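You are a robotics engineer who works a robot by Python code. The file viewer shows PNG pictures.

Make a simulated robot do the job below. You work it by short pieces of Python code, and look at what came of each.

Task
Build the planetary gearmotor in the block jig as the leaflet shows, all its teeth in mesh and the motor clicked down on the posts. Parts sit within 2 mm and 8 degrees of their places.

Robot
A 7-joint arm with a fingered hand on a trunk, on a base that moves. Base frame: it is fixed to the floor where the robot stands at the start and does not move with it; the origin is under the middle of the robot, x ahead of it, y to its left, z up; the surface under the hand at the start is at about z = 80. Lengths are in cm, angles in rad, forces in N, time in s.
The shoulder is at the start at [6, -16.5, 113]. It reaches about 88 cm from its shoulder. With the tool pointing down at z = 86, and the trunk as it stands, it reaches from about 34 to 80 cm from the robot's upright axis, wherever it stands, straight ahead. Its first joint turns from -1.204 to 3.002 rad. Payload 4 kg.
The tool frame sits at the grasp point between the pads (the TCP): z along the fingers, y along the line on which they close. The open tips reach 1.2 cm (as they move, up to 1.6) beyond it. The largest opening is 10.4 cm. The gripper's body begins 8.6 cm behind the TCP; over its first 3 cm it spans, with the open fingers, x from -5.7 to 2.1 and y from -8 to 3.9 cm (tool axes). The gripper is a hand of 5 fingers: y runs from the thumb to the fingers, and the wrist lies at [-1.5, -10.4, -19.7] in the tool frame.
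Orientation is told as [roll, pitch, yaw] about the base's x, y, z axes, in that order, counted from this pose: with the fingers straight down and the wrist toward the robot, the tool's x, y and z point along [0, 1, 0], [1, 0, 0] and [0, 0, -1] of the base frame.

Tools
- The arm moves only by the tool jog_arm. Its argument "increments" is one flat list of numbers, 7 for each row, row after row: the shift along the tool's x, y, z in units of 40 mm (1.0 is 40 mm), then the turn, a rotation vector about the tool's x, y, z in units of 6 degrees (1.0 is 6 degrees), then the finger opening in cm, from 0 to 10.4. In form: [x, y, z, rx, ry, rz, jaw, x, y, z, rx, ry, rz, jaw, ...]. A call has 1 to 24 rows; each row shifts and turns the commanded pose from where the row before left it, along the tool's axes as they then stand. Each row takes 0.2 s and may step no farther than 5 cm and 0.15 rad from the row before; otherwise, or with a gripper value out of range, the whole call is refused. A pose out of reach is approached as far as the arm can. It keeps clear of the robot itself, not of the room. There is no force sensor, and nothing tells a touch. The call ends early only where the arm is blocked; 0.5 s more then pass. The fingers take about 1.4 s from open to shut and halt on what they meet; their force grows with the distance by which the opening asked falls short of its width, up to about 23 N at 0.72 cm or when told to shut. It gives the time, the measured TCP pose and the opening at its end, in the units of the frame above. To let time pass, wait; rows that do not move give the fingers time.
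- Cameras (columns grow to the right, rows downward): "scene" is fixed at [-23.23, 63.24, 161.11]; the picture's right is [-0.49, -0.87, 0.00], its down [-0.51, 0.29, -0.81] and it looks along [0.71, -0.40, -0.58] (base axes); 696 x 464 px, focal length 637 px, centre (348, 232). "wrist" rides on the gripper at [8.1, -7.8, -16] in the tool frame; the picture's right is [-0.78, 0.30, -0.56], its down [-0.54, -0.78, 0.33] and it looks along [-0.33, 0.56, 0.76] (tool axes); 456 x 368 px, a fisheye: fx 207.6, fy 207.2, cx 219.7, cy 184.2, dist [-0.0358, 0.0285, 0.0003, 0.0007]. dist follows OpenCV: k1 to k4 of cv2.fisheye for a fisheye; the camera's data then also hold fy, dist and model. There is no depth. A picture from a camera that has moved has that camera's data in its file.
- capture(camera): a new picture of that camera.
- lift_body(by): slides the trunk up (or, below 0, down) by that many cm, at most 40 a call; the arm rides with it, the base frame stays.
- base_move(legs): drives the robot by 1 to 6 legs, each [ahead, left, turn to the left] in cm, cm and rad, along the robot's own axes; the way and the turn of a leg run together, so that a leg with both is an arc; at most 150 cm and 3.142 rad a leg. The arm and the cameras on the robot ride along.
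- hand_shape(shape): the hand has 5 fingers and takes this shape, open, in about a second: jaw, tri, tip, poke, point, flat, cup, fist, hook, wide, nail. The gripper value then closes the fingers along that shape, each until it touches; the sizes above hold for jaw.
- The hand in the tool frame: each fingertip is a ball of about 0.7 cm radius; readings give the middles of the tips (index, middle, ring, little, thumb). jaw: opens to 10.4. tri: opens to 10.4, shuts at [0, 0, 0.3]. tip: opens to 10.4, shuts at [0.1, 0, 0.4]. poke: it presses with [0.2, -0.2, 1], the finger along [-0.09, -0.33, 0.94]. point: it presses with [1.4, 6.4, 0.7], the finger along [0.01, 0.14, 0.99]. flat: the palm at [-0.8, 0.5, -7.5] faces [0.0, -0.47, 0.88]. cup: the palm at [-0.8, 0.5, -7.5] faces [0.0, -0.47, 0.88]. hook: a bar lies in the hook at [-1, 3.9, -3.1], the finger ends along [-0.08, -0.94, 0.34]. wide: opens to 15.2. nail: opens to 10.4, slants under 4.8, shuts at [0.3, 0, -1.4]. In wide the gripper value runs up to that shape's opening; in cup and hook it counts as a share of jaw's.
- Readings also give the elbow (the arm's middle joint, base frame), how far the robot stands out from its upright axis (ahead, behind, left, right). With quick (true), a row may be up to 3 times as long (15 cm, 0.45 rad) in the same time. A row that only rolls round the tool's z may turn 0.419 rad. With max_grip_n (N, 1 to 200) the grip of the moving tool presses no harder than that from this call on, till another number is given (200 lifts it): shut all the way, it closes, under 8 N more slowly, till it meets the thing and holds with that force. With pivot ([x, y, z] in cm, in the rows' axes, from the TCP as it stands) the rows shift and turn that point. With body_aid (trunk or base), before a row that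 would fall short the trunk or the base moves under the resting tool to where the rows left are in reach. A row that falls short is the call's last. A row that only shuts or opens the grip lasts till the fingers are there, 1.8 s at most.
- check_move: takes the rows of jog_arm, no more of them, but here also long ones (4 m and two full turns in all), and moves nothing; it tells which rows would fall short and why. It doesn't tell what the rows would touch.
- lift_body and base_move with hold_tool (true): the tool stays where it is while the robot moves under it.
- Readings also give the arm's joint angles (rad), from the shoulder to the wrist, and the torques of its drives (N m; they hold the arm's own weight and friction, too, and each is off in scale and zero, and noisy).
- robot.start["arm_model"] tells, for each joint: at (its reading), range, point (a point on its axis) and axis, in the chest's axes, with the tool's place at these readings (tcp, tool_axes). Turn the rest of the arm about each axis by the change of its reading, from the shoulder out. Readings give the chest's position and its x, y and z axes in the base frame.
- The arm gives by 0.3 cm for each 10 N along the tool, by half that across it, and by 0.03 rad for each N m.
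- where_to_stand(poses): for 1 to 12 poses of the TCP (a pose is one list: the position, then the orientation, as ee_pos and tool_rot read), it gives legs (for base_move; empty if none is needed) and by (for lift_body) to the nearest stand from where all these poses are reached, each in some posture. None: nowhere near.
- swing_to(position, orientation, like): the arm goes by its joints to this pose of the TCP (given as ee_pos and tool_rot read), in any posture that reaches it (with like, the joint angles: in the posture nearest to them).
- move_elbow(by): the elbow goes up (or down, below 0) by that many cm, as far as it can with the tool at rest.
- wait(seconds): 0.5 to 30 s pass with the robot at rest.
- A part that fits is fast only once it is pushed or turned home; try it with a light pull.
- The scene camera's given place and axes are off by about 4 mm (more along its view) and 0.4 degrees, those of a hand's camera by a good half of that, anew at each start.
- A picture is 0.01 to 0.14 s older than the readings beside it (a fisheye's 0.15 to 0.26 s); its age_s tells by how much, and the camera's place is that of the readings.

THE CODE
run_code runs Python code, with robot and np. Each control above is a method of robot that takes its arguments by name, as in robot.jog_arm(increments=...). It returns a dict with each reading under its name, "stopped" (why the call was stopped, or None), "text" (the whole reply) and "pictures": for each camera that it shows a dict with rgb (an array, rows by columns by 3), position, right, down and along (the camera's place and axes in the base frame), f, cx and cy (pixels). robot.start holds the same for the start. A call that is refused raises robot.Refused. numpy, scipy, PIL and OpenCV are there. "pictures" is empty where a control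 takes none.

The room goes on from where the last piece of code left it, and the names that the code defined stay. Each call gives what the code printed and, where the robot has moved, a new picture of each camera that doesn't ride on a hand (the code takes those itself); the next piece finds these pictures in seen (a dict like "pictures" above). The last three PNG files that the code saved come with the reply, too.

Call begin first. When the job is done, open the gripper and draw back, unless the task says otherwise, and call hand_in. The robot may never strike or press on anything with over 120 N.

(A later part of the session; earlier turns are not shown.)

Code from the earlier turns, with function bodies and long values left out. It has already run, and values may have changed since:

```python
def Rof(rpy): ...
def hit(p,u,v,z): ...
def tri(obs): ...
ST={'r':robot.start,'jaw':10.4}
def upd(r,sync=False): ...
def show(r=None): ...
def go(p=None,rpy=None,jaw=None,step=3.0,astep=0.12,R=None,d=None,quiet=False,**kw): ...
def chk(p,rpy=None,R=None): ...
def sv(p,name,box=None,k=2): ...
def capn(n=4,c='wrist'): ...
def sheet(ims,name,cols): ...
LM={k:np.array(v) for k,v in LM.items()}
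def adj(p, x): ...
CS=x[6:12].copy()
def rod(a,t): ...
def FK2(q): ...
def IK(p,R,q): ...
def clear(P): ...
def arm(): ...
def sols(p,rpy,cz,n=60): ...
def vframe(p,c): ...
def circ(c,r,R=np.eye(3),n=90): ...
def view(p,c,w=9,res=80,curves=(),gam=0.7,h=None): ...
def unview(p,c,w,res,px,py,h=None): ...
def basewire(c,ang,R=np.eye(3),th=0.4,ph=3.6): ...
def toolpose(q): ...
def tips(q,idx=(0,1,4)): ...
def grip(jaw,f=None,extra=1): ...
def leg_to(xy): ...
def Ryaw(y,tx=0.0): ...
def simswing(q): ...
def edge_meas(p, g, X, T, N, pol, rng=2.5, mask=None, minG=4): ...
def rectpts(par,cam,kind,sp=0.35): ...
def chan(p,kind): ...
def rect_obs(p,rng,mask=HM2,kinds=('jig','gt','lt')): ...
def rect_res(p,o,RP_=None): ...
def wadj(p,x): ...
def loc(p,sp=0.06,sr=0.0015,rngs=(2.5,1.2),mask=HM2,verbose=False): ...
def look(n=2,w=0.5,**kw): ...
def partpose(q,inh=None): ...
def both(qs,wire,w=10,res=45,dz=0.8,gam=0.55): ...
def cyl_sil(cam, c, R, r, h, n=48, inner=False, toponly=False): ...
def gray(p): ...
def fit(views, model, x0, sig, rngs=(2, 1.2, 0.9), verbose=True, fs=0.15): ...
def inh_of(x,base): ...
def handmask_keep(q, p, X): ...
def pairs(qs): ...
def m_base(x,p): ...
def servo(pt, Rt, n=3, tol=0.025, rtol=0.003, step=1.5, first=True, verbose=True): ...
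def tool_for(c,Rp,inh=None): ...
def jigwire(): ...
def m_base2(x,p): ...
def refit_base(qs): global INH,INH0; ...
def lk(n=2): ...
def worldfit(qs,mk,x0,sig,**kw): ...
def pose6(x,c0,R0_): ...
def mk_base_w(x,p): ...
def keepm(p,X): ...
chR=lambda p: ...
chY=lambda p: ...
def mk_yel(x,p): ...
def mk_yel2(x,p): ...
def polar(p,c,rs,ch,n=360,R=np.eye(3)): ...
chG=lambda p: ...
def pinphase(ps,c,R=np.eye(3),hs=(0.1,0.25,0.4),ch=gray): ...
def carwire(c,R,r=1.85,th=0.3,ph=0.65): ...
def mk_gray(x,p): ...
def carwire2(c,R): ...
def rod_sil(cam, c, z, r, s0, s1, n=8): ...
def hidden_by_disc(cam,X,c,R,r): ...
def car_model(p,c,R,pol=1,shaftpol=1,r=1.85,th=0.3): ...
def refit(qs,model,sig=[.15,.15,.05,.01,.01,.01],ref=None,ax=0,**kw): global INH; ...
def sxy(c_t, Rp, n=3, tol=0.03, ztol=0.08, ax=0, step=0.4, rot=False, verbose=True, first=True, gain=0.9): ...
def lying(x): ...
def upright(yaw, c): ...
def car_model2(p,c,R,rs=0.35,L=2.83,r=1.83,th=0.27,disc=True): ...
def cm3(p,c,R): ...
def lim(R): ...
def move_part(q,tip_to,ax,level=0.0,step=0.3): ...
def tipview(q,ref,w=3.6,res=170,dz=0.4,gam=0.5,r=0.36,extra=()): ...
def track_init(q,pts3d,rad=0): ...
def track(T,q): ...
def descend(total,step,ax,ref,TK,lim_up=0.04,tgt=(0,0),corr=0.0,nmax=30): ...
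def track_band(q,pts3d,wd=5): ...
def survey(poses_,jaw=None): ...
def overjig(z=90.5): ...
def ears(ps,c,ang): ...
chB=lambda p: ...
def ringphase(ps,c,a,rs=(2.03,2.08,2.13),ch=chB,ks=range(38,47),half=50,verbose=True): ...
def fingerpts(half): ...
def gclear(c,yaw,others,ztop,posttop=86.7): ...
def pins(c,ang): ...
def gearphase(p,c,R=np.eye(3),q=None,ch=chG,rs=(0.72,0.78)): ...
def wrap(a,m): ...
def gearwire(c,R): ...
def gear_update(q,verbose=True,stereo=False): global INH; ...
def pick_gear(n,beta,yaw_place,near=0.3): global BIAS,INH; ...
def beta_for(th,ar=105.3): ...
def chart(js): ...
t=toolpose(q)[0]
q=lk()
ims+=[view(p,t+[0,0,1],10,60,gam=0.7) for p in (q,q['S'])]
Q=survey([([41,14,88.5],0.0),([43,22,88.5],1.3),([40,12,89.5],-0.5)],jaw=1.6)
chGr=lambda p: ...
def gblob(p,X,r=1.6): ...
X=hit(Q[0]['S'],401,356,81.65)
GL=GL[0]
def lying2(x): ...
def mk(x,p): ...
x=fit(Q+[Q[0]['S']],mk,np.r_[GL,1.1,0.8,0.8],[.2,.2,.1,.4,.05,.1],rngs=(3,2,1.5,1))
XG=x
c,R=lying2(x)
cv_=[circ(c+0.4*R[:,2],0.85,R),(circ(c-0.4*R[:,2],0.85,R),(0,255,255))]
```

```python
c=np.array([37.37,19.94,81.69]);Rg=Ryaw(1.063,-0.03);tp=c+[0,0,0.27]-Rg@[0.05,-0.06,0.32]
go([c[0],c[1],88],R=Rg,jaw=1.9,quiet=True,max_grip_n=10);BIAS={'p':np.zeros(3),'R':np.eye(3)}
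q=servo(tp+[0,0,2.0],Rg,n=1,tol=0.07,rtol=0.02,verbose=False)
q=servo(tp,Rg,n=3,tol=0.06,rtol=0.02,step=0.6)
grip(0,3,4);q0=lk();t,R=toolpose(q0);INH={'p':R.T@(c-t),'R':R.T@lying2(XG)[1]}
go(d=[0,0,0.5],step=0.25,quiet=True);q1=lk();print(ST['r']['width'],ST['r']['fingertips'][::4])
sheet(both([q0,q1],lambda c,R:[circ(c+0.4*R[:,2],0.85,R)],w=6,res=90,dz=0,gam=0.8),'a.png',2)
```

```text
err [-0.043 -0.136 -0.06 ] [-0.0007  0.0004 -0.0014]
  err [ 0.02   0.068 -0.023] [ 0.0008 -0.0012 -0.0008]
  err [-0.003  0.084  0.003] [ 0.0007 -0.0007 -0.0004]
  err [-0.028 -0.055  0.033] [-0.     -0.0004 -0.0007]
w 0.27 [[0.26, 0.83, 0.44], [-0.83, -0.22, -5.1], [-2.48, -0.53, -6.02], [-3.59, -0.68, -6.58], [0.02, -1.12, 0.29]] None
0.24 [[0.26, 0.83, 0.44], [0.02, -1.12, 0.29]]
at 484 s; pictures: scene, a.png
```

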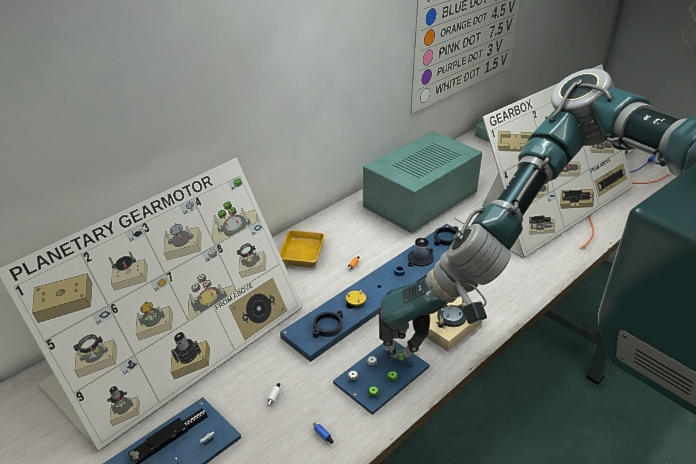

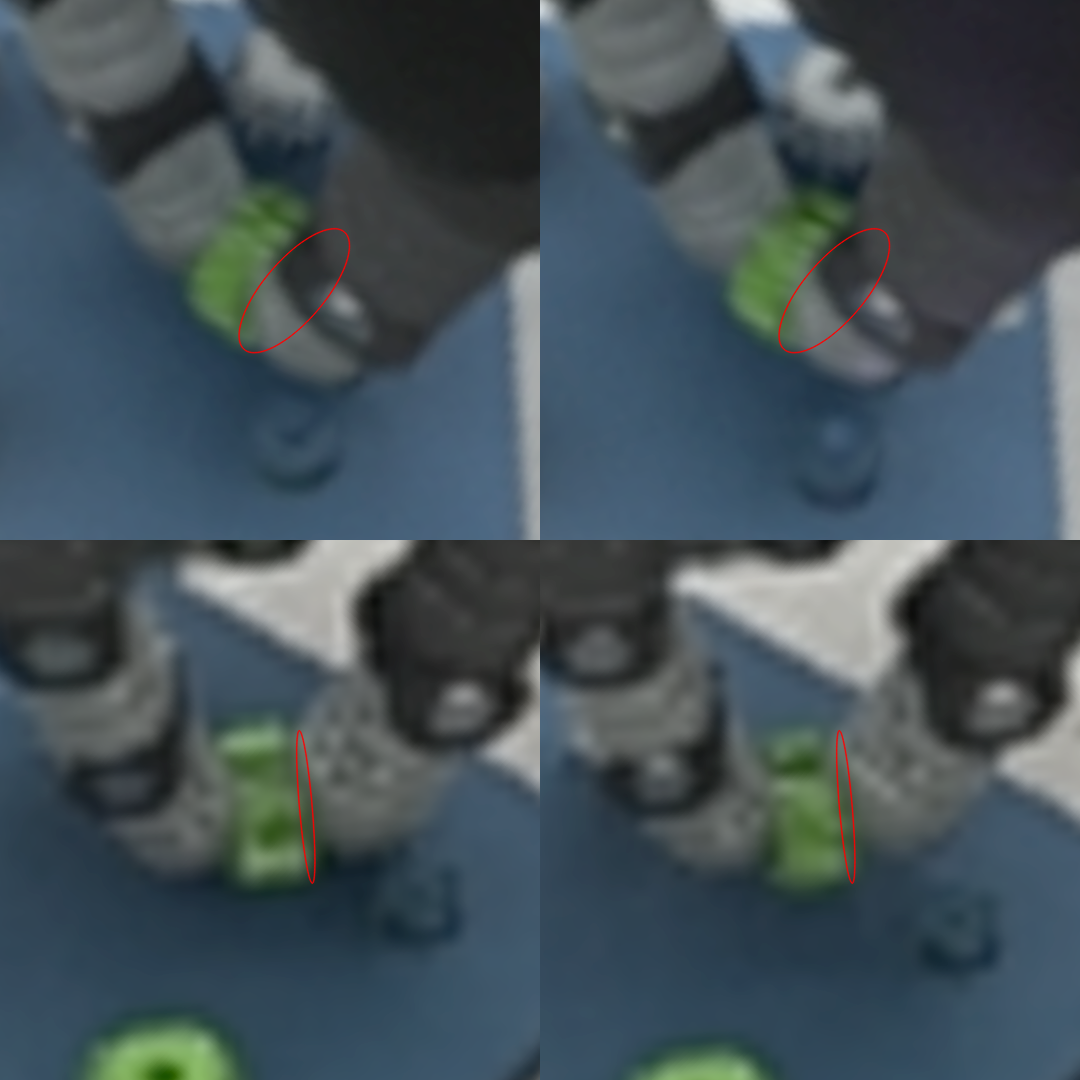

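```python
go(d=[0,0,7.5],step=1.5,quiet=True)
Rp=lying2(np.r_[0,0,0,1.3])[1];pt,Rt=tool_for([41.3,-5,81.12],Rp)
go([pt[0],pt[1],90],R=Rt,step=2.5,quiet=True);go(pt+[0,0,1.5],step=1.5,quiet=True)
q=look();c,R=partpose(q);go(d=[0,0,81.4-c[2]],step=0.5,quiet=True);q=look();c,R=partpose(q);go(d=[0,0,81.13-c[2]],step=0.15,quiet=True)
q=lk();print(partpose(q)[0],ST['r']['width']);ims=both([q],None,w=6,res=80,dz=0,gam=0.8)
grip(1.3);grip(2.0);go(d=[0,0,2],step=0.6,quiet=True);go(d=[0,0,5],quiet=True)
Q=survey([([44,-7,88],0.3),([45,-7,88],1.5),([41,-9,88.5],-0.3)])
X=np.array([41.3,-5,81.1]);GL=tri([gblob(p,X) for p in Q+[Q[0]['S']]]);print(GL);GL=GL[0]
x=fit(Q+[Q[0]['S']],mk,np.r_[GL[:2],81.09,1.3,0.8,0.8],[.2,.2,.03,.4,.05,.1],rngs=(3,2,1.5,1));XG=x
c,R=lying2(x);cv_=[circ(c+0.4*R[:,2],0.85,R),(circ(c-0.4*R[:,2],0.85,R),(0,255,255))]
sheet(ims+[view(p,c,4,120,cv_,gam=0.9) for p in Q+[Q[0]['S']]],'a.png',3)
```

```text
[41.72190312 -5.11585853 81.22369205] 0.5
w 1.26 [[0.15, 1.33, 0.47], [-0.91, -0.44, -4.8], [-2.59, -0.71, -5.62], [-3.65, -0.81, -6.22], [0.04, -1.36, 0.32]] None
w 1.86 [[0.01, 1.76, 0.41], [-0.93, -0.4, -4.7], [-2.53, -0.66, -5.47], [-3.65, -0.81, -6.22], [-0.07, -1.68, 0.33]] None
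(array([40.32282313, -4.78461564, 81.07302291]), [array([-0.4,  0.1]), array([-0.5,  0. ]), array([ 0. , -0.6]), array([-0.1, -0.2])])
fit n 116 med 0.196 x [40.27, -4.767, 81.061, 1.389, 0.659, 0.673] sd [0.011, 0.005, 0.017, 0.012, 0.013, 0.013]
at 506 s; pictures: scene, a.png
```

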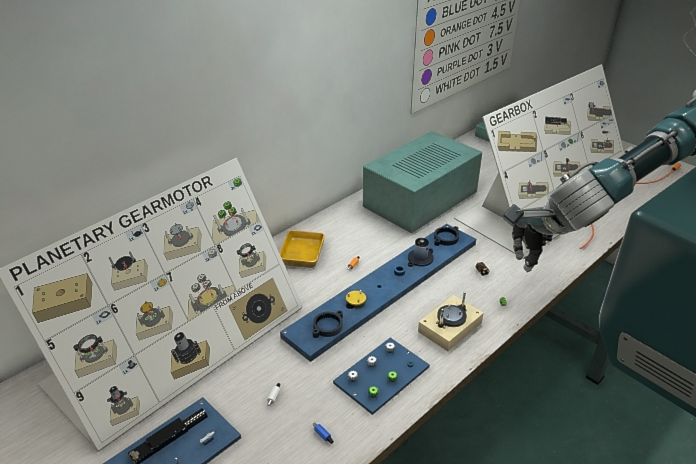

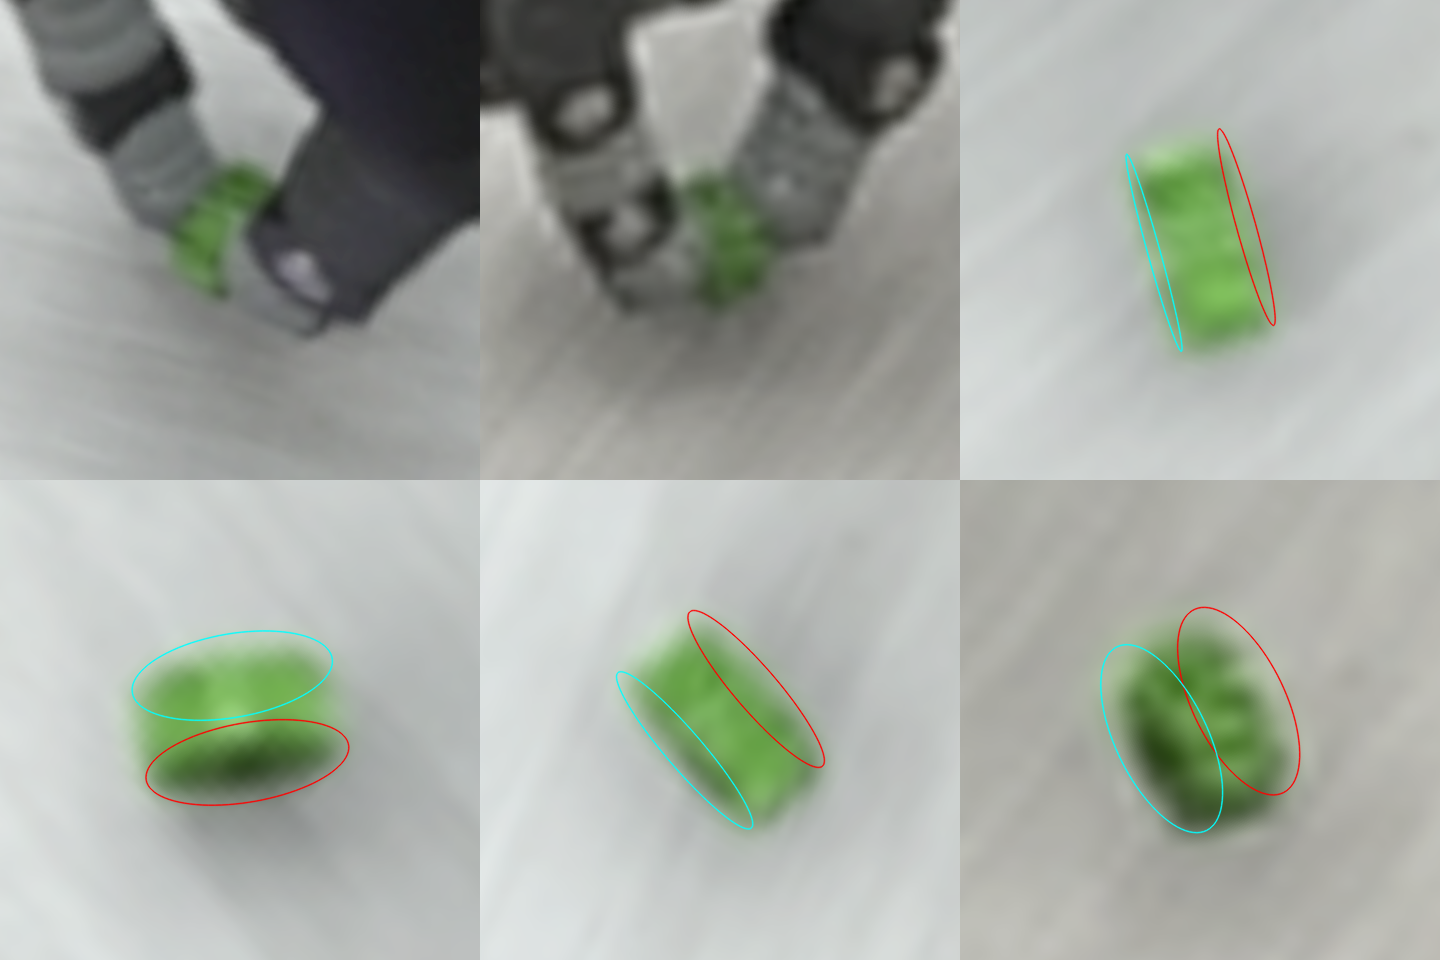

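```python
upd(robot.wait(seconds=4))
Q=survey([([41,-9,88.5],-0.3),([44,-7,88],0.3),([45,-7,88],1.4)])
print([ (hit(*gblob(p,GL),81.09)).round(2) for p in Q])
x=fit(Q,mk,np.r_[XG[:2],81.09,XG[3],0.68,0.7],[.2,.2,.02,.4,.05,.1],rngs=(3,2,1.5,1));XG=x
c,R=lying2(XG);Rp=Rof([0,0,XG[3]-np.pi/2])@rod([0,1,0],np.radians(48))@rod([1,0,0],-0.03)
pp=c-Rp@[0.04,-0.06,0.32]
go([42,-5,90],R=Ryaw(-0.2),jaw=2.8,quiet=True,max_grip_n=10)
chk(pp,R=Rp)
go(pp-5*Rp[:,2]+[0,0,1],R=Rp);arm();BIAS={'p':np.zeros(3),'R':np.eye(3)}
q=servo(pp-2.0*Rp[:,2],Rp,n=1,tol=0.06,rtol=0.02,step=1);q['S']=adj(capn(3,'scene'),CS)
cv_=[circ(c+0.4*R[:,2],0.85,R),(circ(c-0.4*R[:,2],0.85,R),(0,255,255))]
sheet([view(q,c,7,100,cv_+tips(q,(0,4)),gam=0.8),view(q['S'],c+[0,-4,2],20,35,cv_,gam=0.8)],'a.png',2);print(ST['r']['fingertips'])
```

```text
[array([40.21, -4.74, 81.09]), array([40.21, -4.76, 81.09]), array([40.25, -4.71, 81.09])]
fit n 85 med 0.17 x [40.236, -4.757, 81.069, 1.37, 0.634, 0.704] sd [0.013, 0.005, 0.016, 0.012, 0.016, 0.013]
every row is in reach
fingertips at the last pose, as now bent (base frame): [[42.3, -5.4, 80.8], [39.0, -9.1, 83.5], [38.3, -10.7, 82.8], [37.9, -11.9, 82.5], [38.2, -4.5, 80.8]]
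t 521.7 pos [39.44, -8.89, 85.45] rot [0.833, -0.018, -0.23] w 2.66 stop None | cmd [39.35 -8.64 85.6 ] [ 0.838 -0.02  -0.223]
q [0.764, 1.477, -1.796, 2.276, -0.775, -0.649, 2.995] elbow [17.87, -44.74, 118.39] wrist [ 25.1 -21.5  97.5] clear leaflet/wall [26.3 61.5]
  err [-0.128 -0.143  0.252] [ 0.0038 -0.0057  0.0063]
  err [-0.037  0.028 -0.021] [-0.0041 -0.002  -0.0024]
[[0.03, 2.02, 0.49], [-0.93, -0.4, -4.7], [-2.53, -0.66, -5.47], [-3.65, -0.81, -6.22], [0.01, -2.29, 0.28]]
at 525 s; pictures: scene, a.png
```

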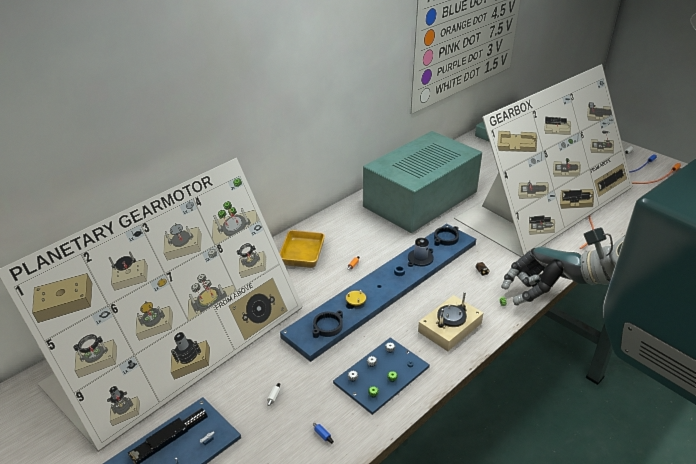

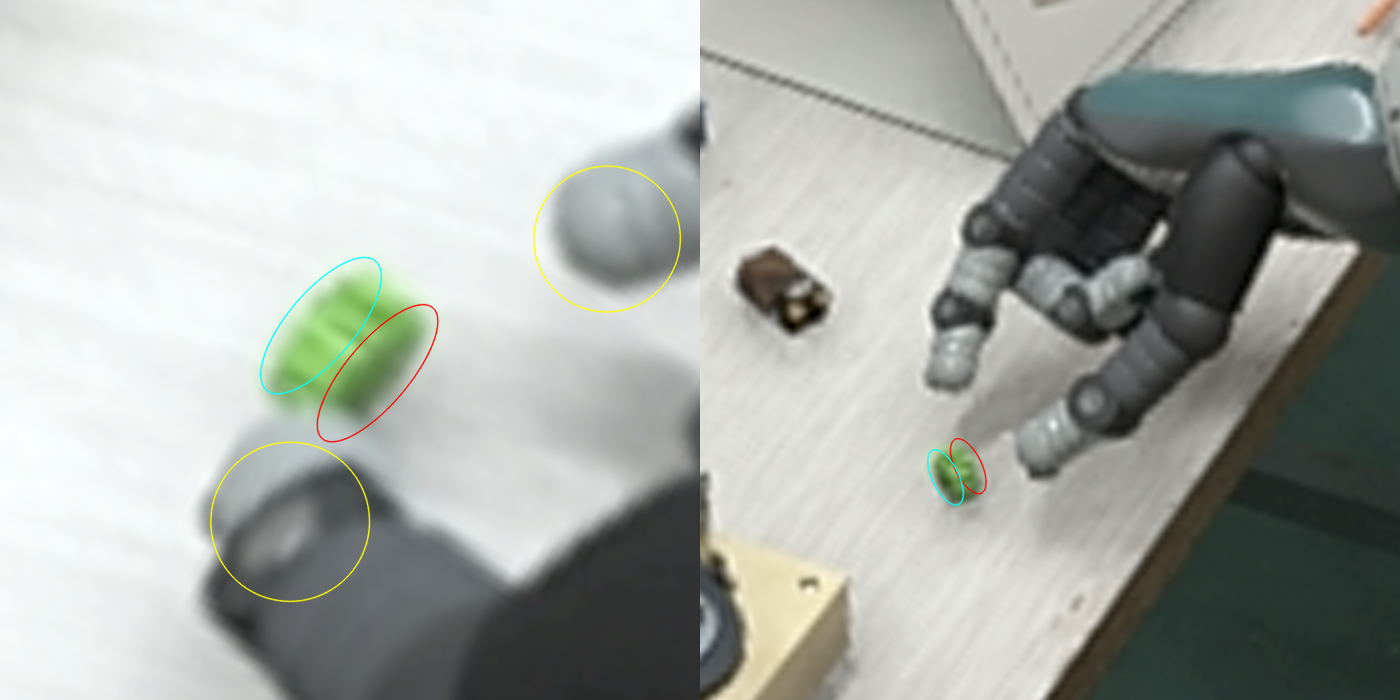

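```python
q=servo(pp+[0,0,0.03],Rp,n=4,tol=0.05,rtol=0.02,step=0.6);print(ST['r']['joint angles'])
grip(0,3,4)
q0=lk();t,Rt=toolpose(q0);INH={'p':Rt.T@(c+0.4*R[:,2]-t),'R':Rt.T@R};print(INH['p'])
go(d=[0,0,0.6],step=0.3,quiet=True);q1=lk();print(ST['r']['fingertips'][::4])
gw=lambda c,R:[circ(c,0.85,R),circ(c,0.17,R),(circ(c-0.8*R[:,2],0.85,R),(0,255,255))]
sheet(both([q0,q1],gw,w=5,res=110,dz=0,gam=0.8),'a.png',2)
```

```text
err [0.013 0.179 0.099] [-0.0008  0.0037 -0.0025]
  err [-0.025 -0.013 -0.049] [-0.0012  0.0041 -0.0029]
[0.714, 1.293, -1.789, 2.168, -0.78, -0.737, 2.983]
w 1.11 [[0.09, 1.1, 0.37], [-0.83, -0.35, -5.35], [-2.5, -0.68, -6.03], [-3.63, -0.68, -6.64], [0.09, -1.44, 0.27]] None
[-0.30597865 -0.07084886  0.09029968]
[[0.23, 0.64, 0.31], [0.15, -1.01, 0.17]]
at 531 s; pictures: scene, a.png
```

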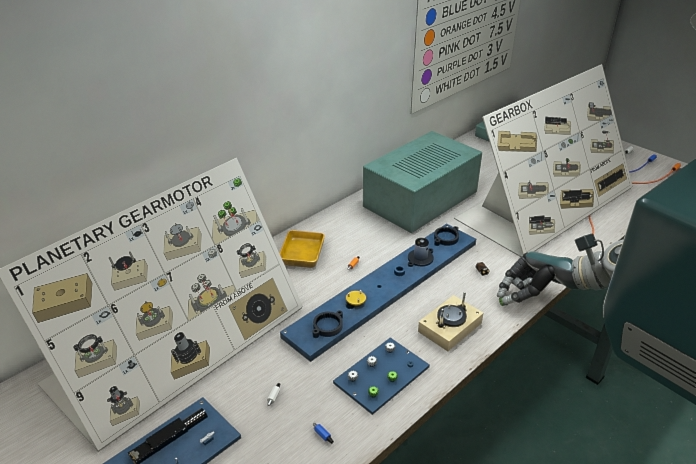

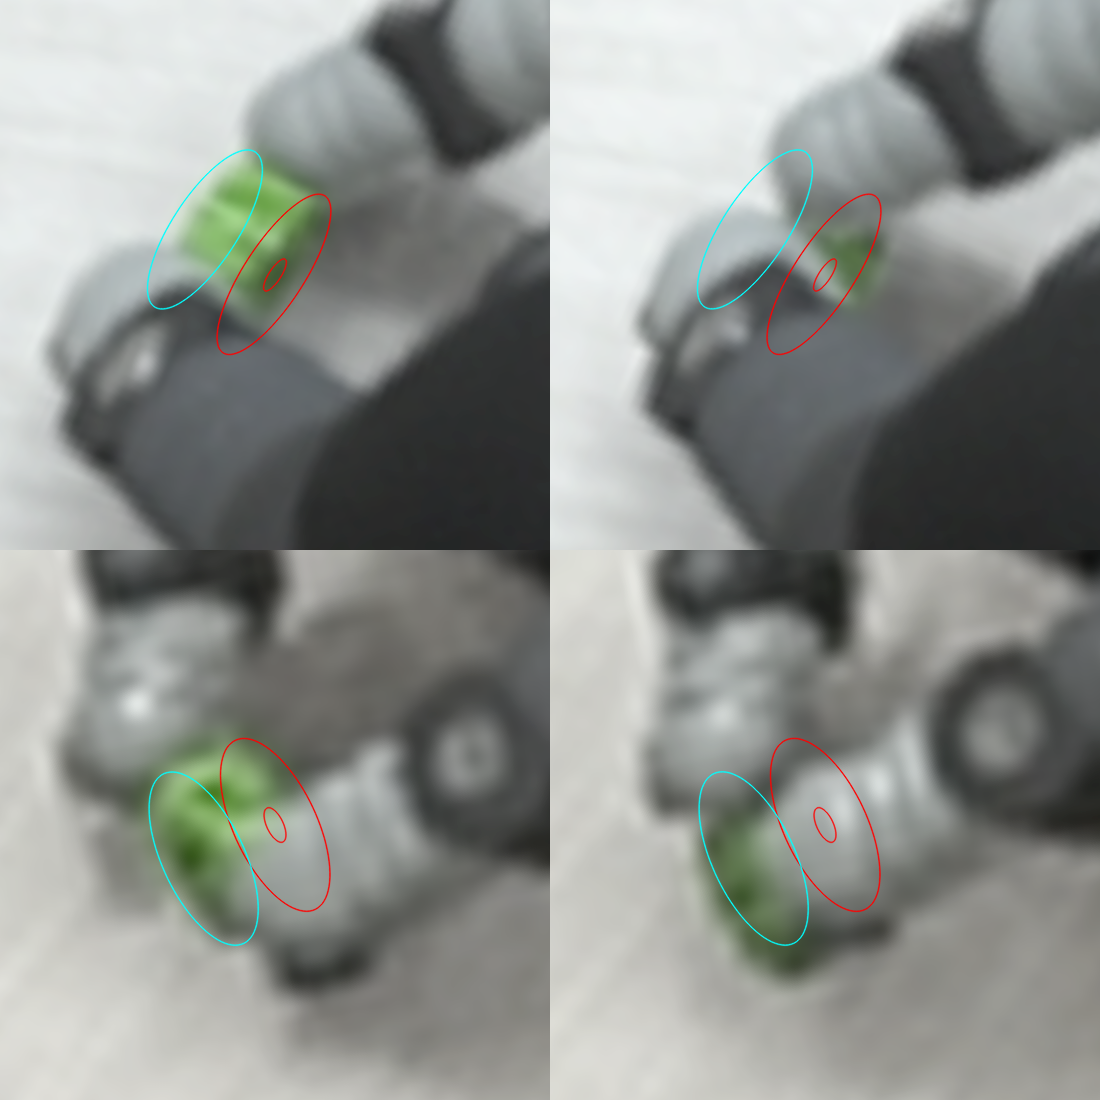

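```python
grip(2.8,10);go(d=-3*Rp[:,2]+[0,0,1.5],step=1,quiet=True);go([43,-3,91],R=Ryaw(0.2),quiet=True)
grip(1.6);F=[]
for yw in (0.3,0.9,1.5):
    go([44,-3,88.5],R=Ryaw(yw),quiet=True);q=lk(3);q['fi']=(0,);F.append(q);print(q['ft'][::4])
def caps_sil(cam,c,d,r,n=14,L=0.7):
    # capsule end at c, body along d
    a=c-cam;a/=np.linalg.norm(a);e1=d-(d@a)*a;e1/=np.linalg.norm(e1);e2=np.cross(a,e1)
    t=np.linspace(-np.pi/2,np.pi/2,n);N=-np.cos(t)[:,None]*e1+np.sin(t)[:,None]*e2;T=np.cross(a,N);X=c+r*N
    for s_ in (1,-1):
        for l in (0.25*L,0.5*L,0.75*L,L): X=np.vstack([X,c+l*d+s_*r*e2]);N=np.vstack([N,s_*e2]);T=np.vstack([T,e1])
    return X,T,N
def fing(x,p):
    t,R=toolpose(p['W']);o=[]
    for k,sg in ((0,1),(1,-1)):
        y=x[5*k:5*k+5];d=R@np.array([0,sg*np.sin(y[4]),-np.cos(y[4])]);o.append(caps_sil(p['position'],t+R@y[:3],d,y[3]))
    return o
def mkf(x,p):
    o=fing(x,p)
    if p.get('model')=='fisheye': o=o[:1]
    return [(X,T,N,1,gray,8,None) for X,T,N in o]
xf=fit(pairs(F),mkf,[0.05,1.55,0.35,0.58,0.6,0.05,-1.6,0.3,0.72,0.5],[.3,.3,.3,.1,.15]*2,rngs=(2,1.5,1,0.8))
sheet([view(p,toolpose(p['W'])[0],6,80,[(X[:14],(255,0,0)) for X,T,N in fing(xf,p)],gam=0.8) for p in F+[q['S'] for q in F]],'a.png',3)
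```

```text
w 2.78 [[0.02, 2.08, 0.34], [-0.75, -0.39, -4.8], [-2.55, -0.68, -5.48], [-3.72, -0.8, -6.26], [0.08, -2.1, 0.28]] None
w 1.37 [[0.02, 1.46, 0.44], [-0.75, -0.39, -4.8], [-2.55, -0.68, -5.48], [-3.6, -0.82, -6.22], [-0.04, -1.67, 0.3]] None
[[0.02, 1.46, 0.44], [-0.04, -1.67, 0.3]]
[[0.02, 1.46, 0.44], [-0.04, -1.67, 0.3]]
[[0.02, 1.46, 0.44], [-0.04, -1.67, 0.3]]
fit n 172 med 0.083 x [0.218, 1.499, 0.15, 0.651, 0.692, 0.14, -1.496, 0.145, 0.765, 0.44] sd [0.009, 0.012, 0.019, 0.004, 0.027, 0.017, 0.015, 0.019, 0.009, 0.034]
at 543 s; pictures: scene, a.png
```

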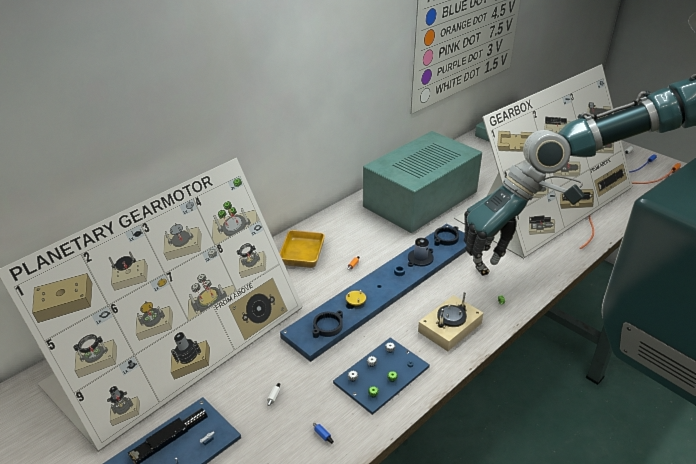

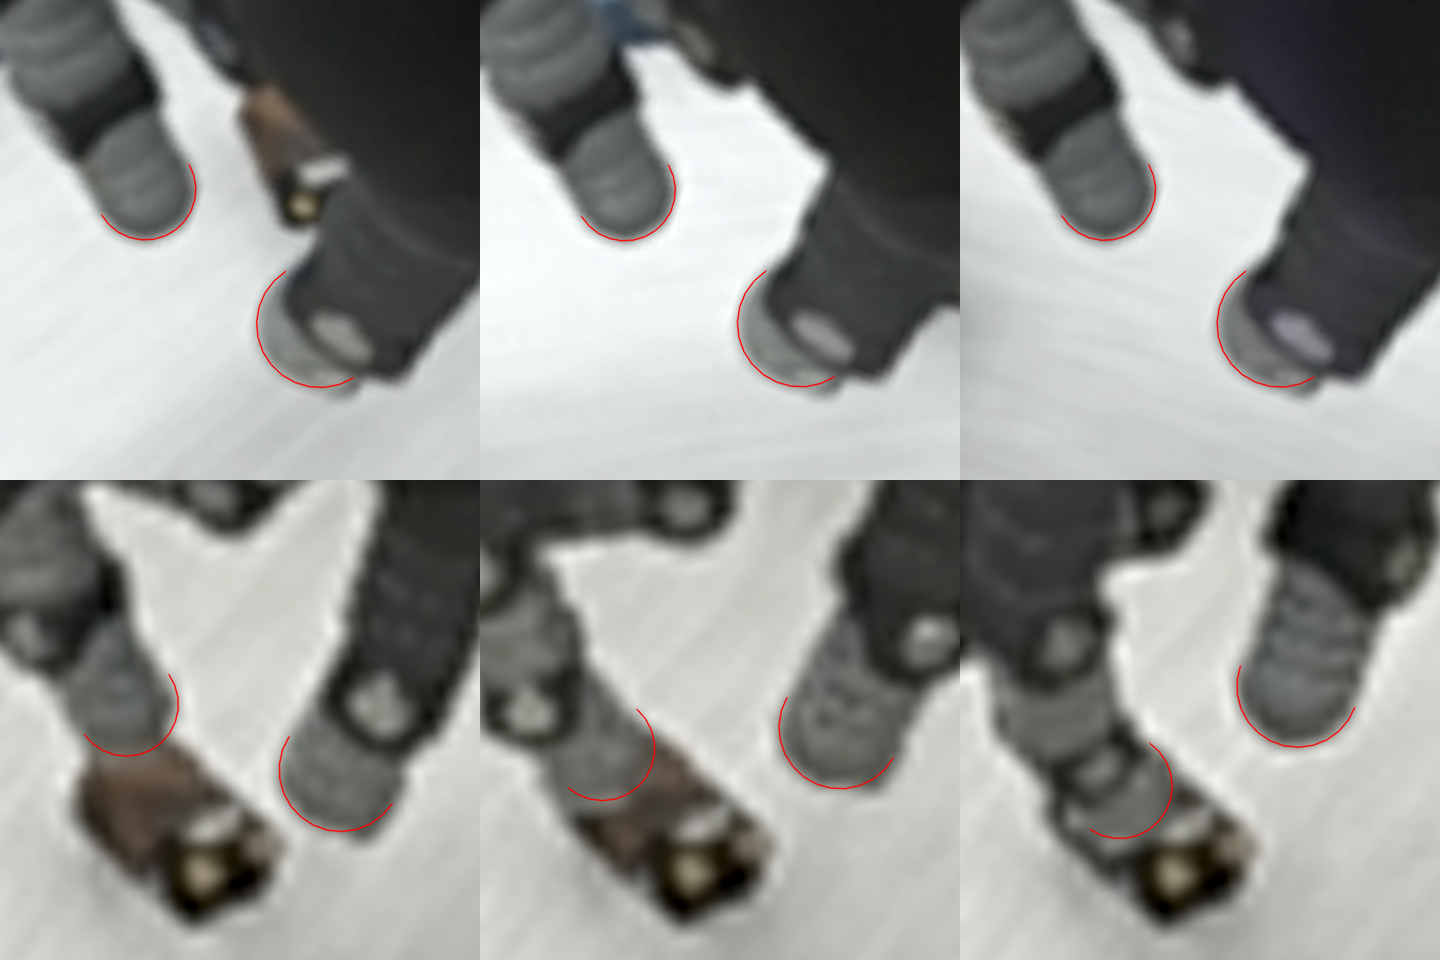

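```python
BALL=np.array([0.18,0.0,0.15])
Q=survey([([41,-9,88.5],-0.3),([44,-7,88],0.3),([45,-7,88],1.4)])
GL=tri([gblob(p,np.r_[XG[:2],81.1],2.2) for p in Q+[Q[0]['S']]]);print(GL);GL=GL[0]
x=fit(Q,mk,np.r_[GL[:2],81.09,XG[3],0.68,0.7],[.2,.2,.02,.4,.05,.1],rngs=(3,2,1.5,1));XG=x
c,R=lying2(XG);cv_=[circ(c+0.4*R[:,2],0.85,R),(circ(c-0.4*R[:,2],0.85,R),(0,255,255))]
ims=[view(p,c,4,120,cv_,gam=0.9) for p in Q]
sheet(ims,'b.png',3)
```

```text
(array([40.75941499, -4.80547945, 81.0714505 ]), [array([-0.3, -0.2]), array([-0. , -0.1]), array([-0.2,  0.1]), array([ 0.1, -0.1])])
fit n 88 med 0.126 x [40.773, -4.833, 81.081, 1.436, 0.697, 0.641] sd [0.011, 0.005, 0.015, 0.012, 0.014, 0.014]
at 552 s; pictures: scene, b.png
```

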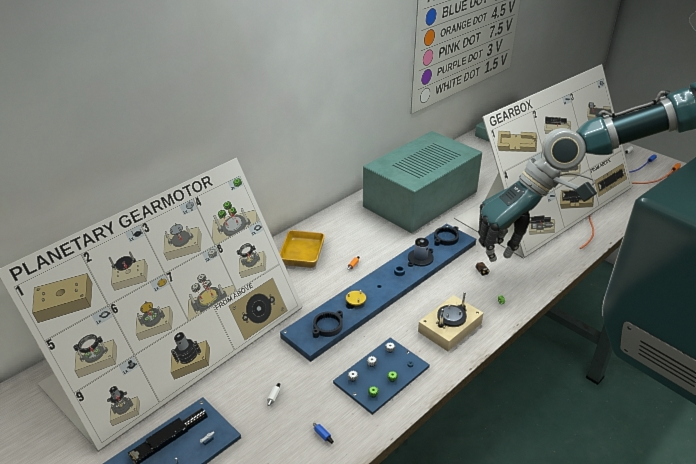

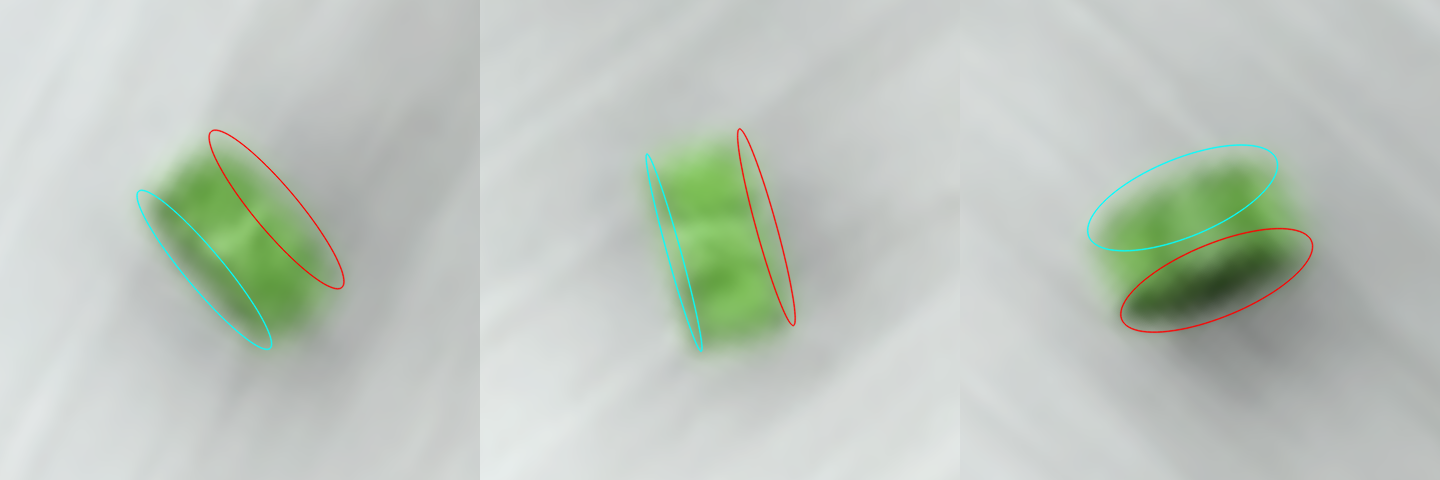

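```python
Rp=Rof([0,0,XG[3]-np.pi/2])@rod([0,1,0],np.radians(48))
pp=c+[0,0,-0.03]-Rp@BALL
go([42,-5,90],R=Ryaw(-0.15),jaw=2.8,quiet=True,max_grip_n=10)
go(pp-5*Rp[:,2]+[0,0,1],R=Rp);arm();BIAS={'p':np.zeros(3),'R':np.eye(3)}
q=servo(pp-1.8*Rp[:,2],Rp,n=2,tol=0.06,rtol=0.02,step=1,verbose=False)
q=servo(pp+[0,0,0.1],Rp,n=2,tol=0.05,rtol=0.02,step=0.6,verbose=False)
q=servo(pp,Rp,n=4,tol=0.045,rtol=0.02,step=0.6);print(ST['r']['joint angles'])
grip(0,3,4)
q0=lk();t,Rt=toolpose(q0);INH={'p':Rt.T@(c+0.4*R[:,2]-t),'R':Rt.T@R};print(Rt.T@(c-t))
go(d=[0,0,0.3],step=0.15,quiet=True);q1=lk();print(ST['r']['fingertips'][::4])
sheet(both([q0,q1],gw,w=5,res=100,dz=0,gam=0.8),'a.png',2)
```

```text
t 557.8 pos [40.35, -9.02, 85.08] rot [0.836, 0.001, -0.135] w 2.4 stop None | cmd [40.24 -8.74 85.36] [ 0.838  0.    -0.135]
q [0.726, 1.511, -1.679, 2.236, -0.777, -0.464, 2.998] elbow [17.4, -45.05, 118.08] wrist [ 27.6 -22.8  97.3] clear leaflet/wall [24.2 59.6]
  err [-0.006  0.063 -0.043] [ 0.0023  0.0016 -0.0012]
  err [-0.002 -0.023 -0.055] [-0.0035 -0.0018  0.0015]
  err [ 0.002 -0.012 -0.066] [-0.0047 -0.002   0.002 ]
  err [-0.052  0.049  0.085] [0.0068 0.0016 0.0012]
  err [ 0.018 -0.006 -0.104] [-0.0095 -0.001   0.0029]
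[0.674, 1.333, -1.679, 2.15, -0.763, -0.564, 2.962]
w 1.09 [[0.05, 1.19, 0.43], [-0.83, -0.3, -5.21], [-2.53, -0.69, -5.97], [-3.58, -0.83, -6.5], [0.1, -1.52, 0.27]] None
[0.192739   0.03875243 0.14479519]
[[0.05, 1.19, 0.43], [0.01, -1.55, 0.34]]
at 573 s; pictures: scene, a.png
```

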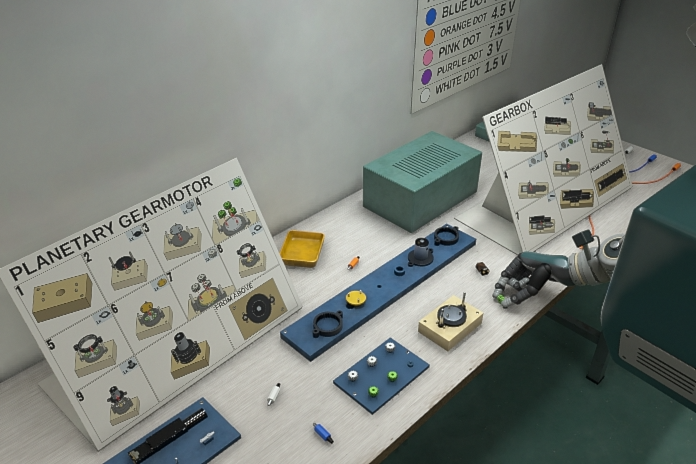

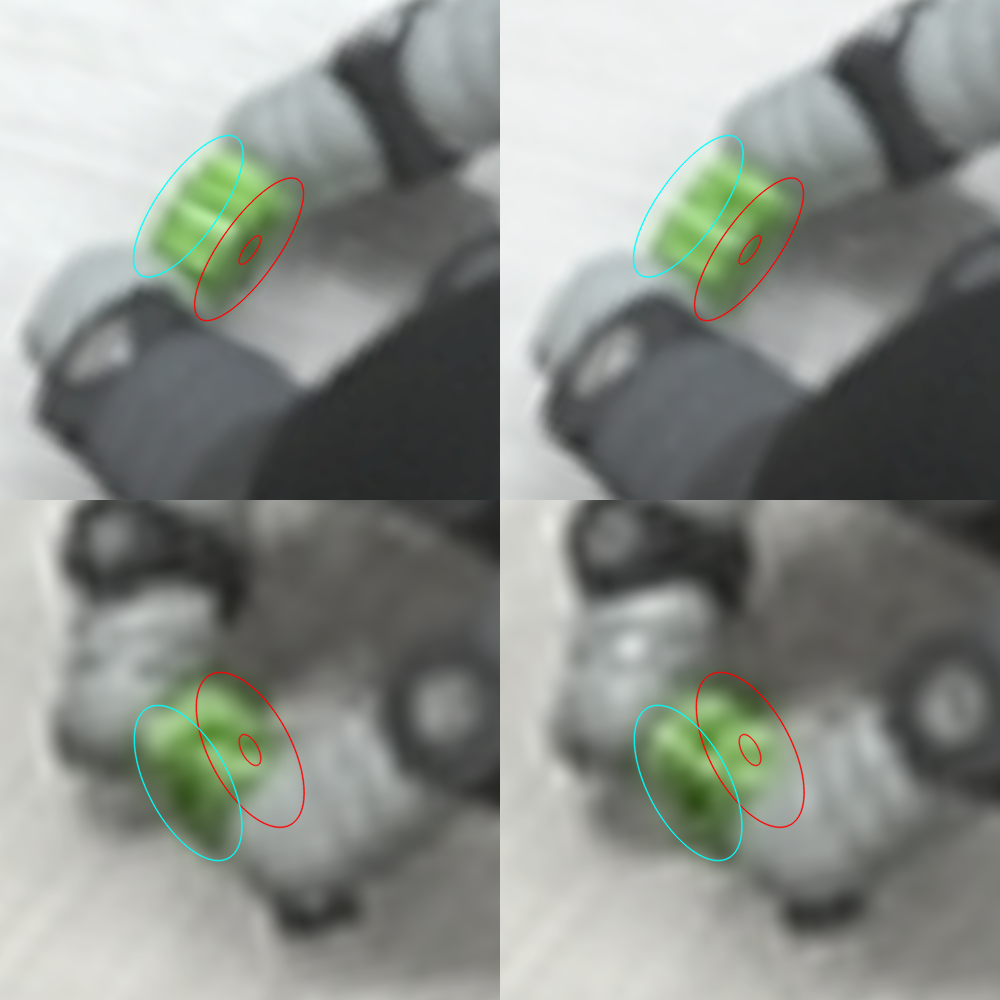

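```python
import inspect, time
names='Rof rpyof Ryaw rod upd show arm go chk grip cap capn adj loc look lk toolpose partpose tool_for upright servo sxy move_part track_init track_band track descend survey overjig proj hit tri unview top fuse grid view both tipview tips circ sheet sv det fit pairs refit cyl_sil rod_sil handmask_keep keepm polar pinphase gearphase gear_update gearwire gw gblob lying lying2 ears ringphase pins gclear beta_for wrap basewire carwire pick_gear'.split()
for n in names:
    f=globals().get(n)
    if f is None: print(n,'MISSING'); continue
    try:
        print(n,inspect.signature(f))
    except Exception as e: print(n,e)
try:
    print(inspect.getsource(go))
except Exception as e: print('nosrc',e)
print(INH)
show(ST['r'])
```

```text
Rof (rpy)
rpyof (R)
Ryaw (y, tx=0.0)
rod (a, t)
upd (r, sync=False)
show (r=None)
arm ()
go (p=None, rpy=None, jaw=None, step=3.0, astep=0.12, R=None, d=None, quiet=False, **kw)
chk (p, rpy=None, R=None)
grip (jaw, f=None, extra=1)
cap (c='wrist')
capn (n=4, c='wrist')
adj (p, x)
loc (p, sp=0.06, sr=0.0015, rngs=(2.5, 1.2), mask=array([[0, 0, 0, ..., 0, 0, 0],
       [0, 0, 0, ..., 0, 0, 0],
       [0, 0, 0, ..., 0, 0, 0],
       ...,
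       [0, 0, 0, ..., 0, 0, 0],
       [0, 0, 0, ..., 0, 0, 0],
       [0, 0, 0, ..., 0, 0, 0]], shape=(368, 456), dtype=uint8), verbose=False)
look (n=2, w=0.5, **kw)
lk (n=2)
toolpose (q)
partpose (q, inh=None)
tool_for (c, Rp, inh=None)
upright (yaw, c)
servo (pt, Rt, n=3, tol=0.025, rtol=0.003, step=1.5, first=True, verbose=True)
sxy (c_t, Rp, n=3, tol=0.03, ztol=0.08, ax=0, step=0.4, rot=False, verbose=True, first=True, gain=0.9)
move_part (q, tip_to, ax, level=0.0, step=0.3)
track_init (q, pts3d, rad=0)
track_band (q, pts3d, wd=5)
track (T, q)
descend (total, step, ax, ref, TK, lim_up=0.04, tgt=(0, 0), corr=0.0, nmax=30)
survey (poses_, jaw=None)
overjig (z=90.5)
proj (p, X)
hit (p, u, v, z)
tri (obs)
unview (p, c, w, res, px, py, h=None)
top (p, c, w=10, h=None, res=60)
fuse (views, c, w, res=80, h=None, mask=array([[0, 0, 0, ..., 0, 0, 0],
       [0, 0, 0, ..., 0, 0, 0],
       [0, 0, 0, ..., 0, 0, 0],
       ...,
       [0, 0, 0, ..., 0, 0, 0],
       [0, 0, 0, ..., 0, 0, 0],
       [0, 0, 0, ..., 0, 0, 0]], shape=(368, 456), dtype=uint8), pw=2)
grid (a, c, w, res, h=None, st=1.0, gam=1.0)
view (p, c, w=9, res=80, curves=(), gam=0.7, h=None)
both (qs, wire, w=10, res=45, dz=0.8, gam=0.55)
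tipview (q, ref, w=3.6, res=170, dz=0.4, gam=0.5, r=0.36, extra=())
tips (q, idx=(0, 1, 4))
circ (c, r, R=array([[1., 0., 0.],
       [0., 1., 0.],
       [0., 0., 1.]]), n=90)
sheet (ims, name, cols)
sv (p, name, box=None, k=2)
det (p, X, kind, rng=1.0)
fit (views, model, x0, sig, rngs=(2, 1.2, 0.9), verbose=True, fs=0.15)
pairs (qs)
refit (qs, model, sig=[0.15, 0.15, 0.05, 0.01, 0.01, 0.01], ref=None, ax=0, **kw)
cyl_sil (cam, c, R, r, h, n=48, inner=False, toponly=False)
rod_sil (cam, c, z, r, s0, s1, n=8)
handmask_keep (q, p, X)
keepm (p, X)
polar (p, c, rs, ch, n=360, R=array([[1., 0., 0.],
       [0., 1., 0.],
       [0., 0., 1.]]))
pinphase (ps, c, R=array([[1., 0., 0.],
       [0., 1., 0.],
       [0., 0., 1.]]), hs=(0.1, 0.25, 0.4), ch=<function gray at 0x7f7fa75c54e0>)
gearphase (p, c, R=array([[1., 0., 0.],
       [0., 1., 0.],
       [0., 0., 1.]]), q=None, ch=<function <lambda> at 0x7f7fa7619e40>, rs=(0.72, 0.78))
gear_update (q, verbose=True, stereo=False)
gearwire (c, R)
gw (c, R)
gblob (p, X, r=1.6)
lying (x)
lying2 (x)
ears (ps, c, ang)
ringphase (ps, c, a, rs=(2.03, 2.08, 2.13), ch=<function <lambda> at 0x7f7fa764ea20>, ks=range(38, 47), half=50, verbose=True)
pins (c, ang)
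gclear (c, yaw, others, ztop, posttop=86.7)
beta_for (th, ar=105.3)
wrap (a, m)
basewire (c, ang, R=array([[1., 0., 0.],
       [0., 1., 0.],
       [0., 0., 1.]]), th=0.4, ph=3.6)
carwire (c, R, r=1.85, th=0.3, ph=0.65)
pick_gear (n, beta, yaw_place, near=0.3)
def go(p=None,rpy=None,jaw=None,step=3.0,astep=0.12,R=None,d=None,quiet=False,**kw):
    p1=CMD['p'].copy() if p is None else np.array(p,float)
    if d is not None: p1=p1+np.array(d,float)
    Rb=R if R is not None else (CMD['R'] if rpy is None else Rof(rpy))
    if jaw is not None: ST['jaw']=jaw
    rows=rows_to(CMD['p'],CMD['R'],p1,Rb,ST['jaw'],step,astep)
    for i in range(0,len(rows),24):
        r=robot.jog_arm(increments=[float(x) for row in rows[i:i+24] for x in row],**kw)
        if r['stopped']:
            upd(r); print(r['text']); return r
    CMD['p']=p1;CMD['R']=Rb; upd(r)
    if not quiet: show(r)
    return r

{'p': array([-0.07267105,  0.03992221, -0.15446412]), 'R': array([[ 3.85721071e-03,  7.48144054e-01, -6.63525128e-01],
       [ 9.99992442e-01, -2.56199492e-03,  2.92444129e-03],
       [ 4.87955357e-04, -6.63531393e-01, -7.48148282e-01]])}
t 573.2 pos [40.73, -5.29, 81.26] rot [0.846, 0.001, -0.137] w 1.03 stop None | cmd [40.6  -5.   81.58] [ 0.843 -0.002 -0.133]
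at 573 s; pictures: none, as the robot has not moved
```

```python
q=lk();q['fi']=(0,)
sheet(both([q],gw,w=5,res=110,dz=0),'a.png',2)
sv(q,'b.png',k=2)
print(toolpose(q),partpose(q),ST['r']['width'],ST['r']['fingertips'],ST['r']['joint angles'] if 'joint angles' in ST['r'] else ST['r'].keys())
```

```text
(array([40.76269073, -4.95563763, 81.16518772]), array([[ 0.09176137,  0.99062728,  0.10118029],
       [ 0.65677112, -0.13658346,  0.7416176 ],
       [ 0.74848617, -0.00159955, -0.66314847]])) (array([40.77994164, -5.1233719 , 81.21316323]), array([[ 9.91023104e-01, -1.02356068e-03, -1.33686800e-01],
       [-1.33687243e-01, -3.77225485e-04, -9.91023501e-01],
       [ 9.63942617e-04,  9.99999405e-01, -5.10676177e-04]])) 0.96 [[0.04, 1.22, 0.59], [-0.91, -0.24, -5.35], [-2.55, -0.59, -6.17], [-3.63, -0.71, -6.67], [0.1, -1.53, 0.25]] [0.675, 1.333, -1.679, 2.154, -0.754, -0.567, 2.953]
at 574 s; pictures: scene, a.png, b.png
```

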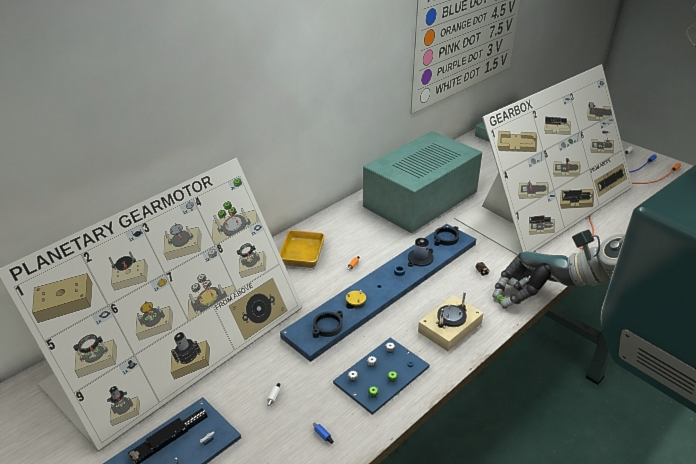

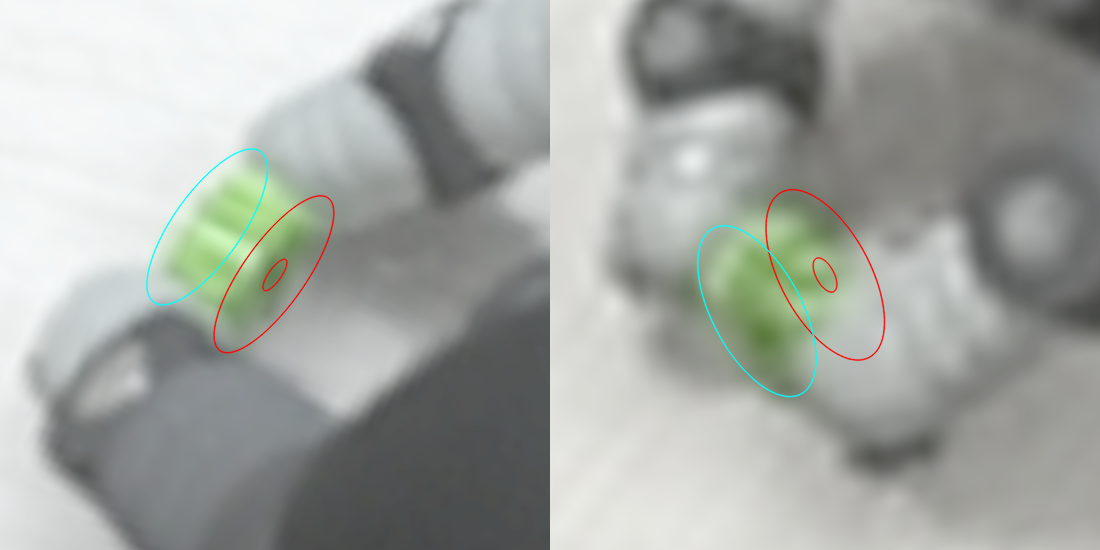

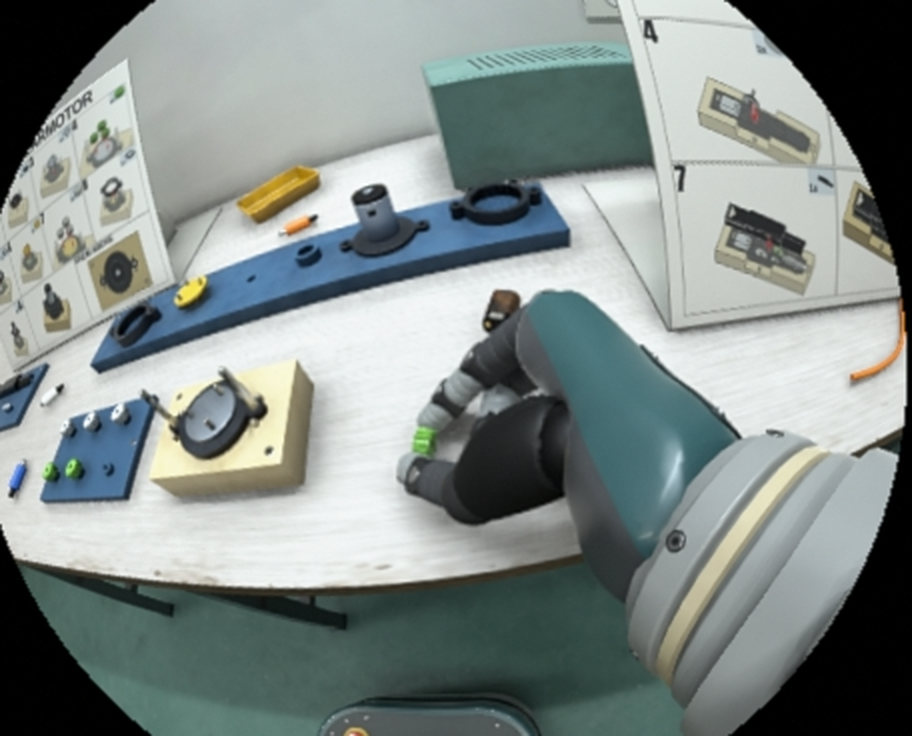

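```python
Q=[]
for dz in (0.6,2.0):
    go(d=[0,0,dz],step=0.3,quiet=True);q=lk();q['fi']=(0,);Q.append(q);print(ST['r']['width'],ST['r']['fingertips'][::4],toolpose(q)[0].round(2))
sheet(both(Q,gw,w=5,res=90,dz=0),'a.png',2)
print(LM['g3'])
```

```text
0.96 [[0.04, 1.22, 0.59], [0.1, -1.53, 0.25]] [40.7  -5.06 81.72]
0.96 [[0.04, 1.22, 0.59], [0.1, -1.53, 0.25]] [40.67 -5.04 83.76]
[35.62498208 19.13873156 82.24371411]
at 577 s; pictures: scene, a.png
```

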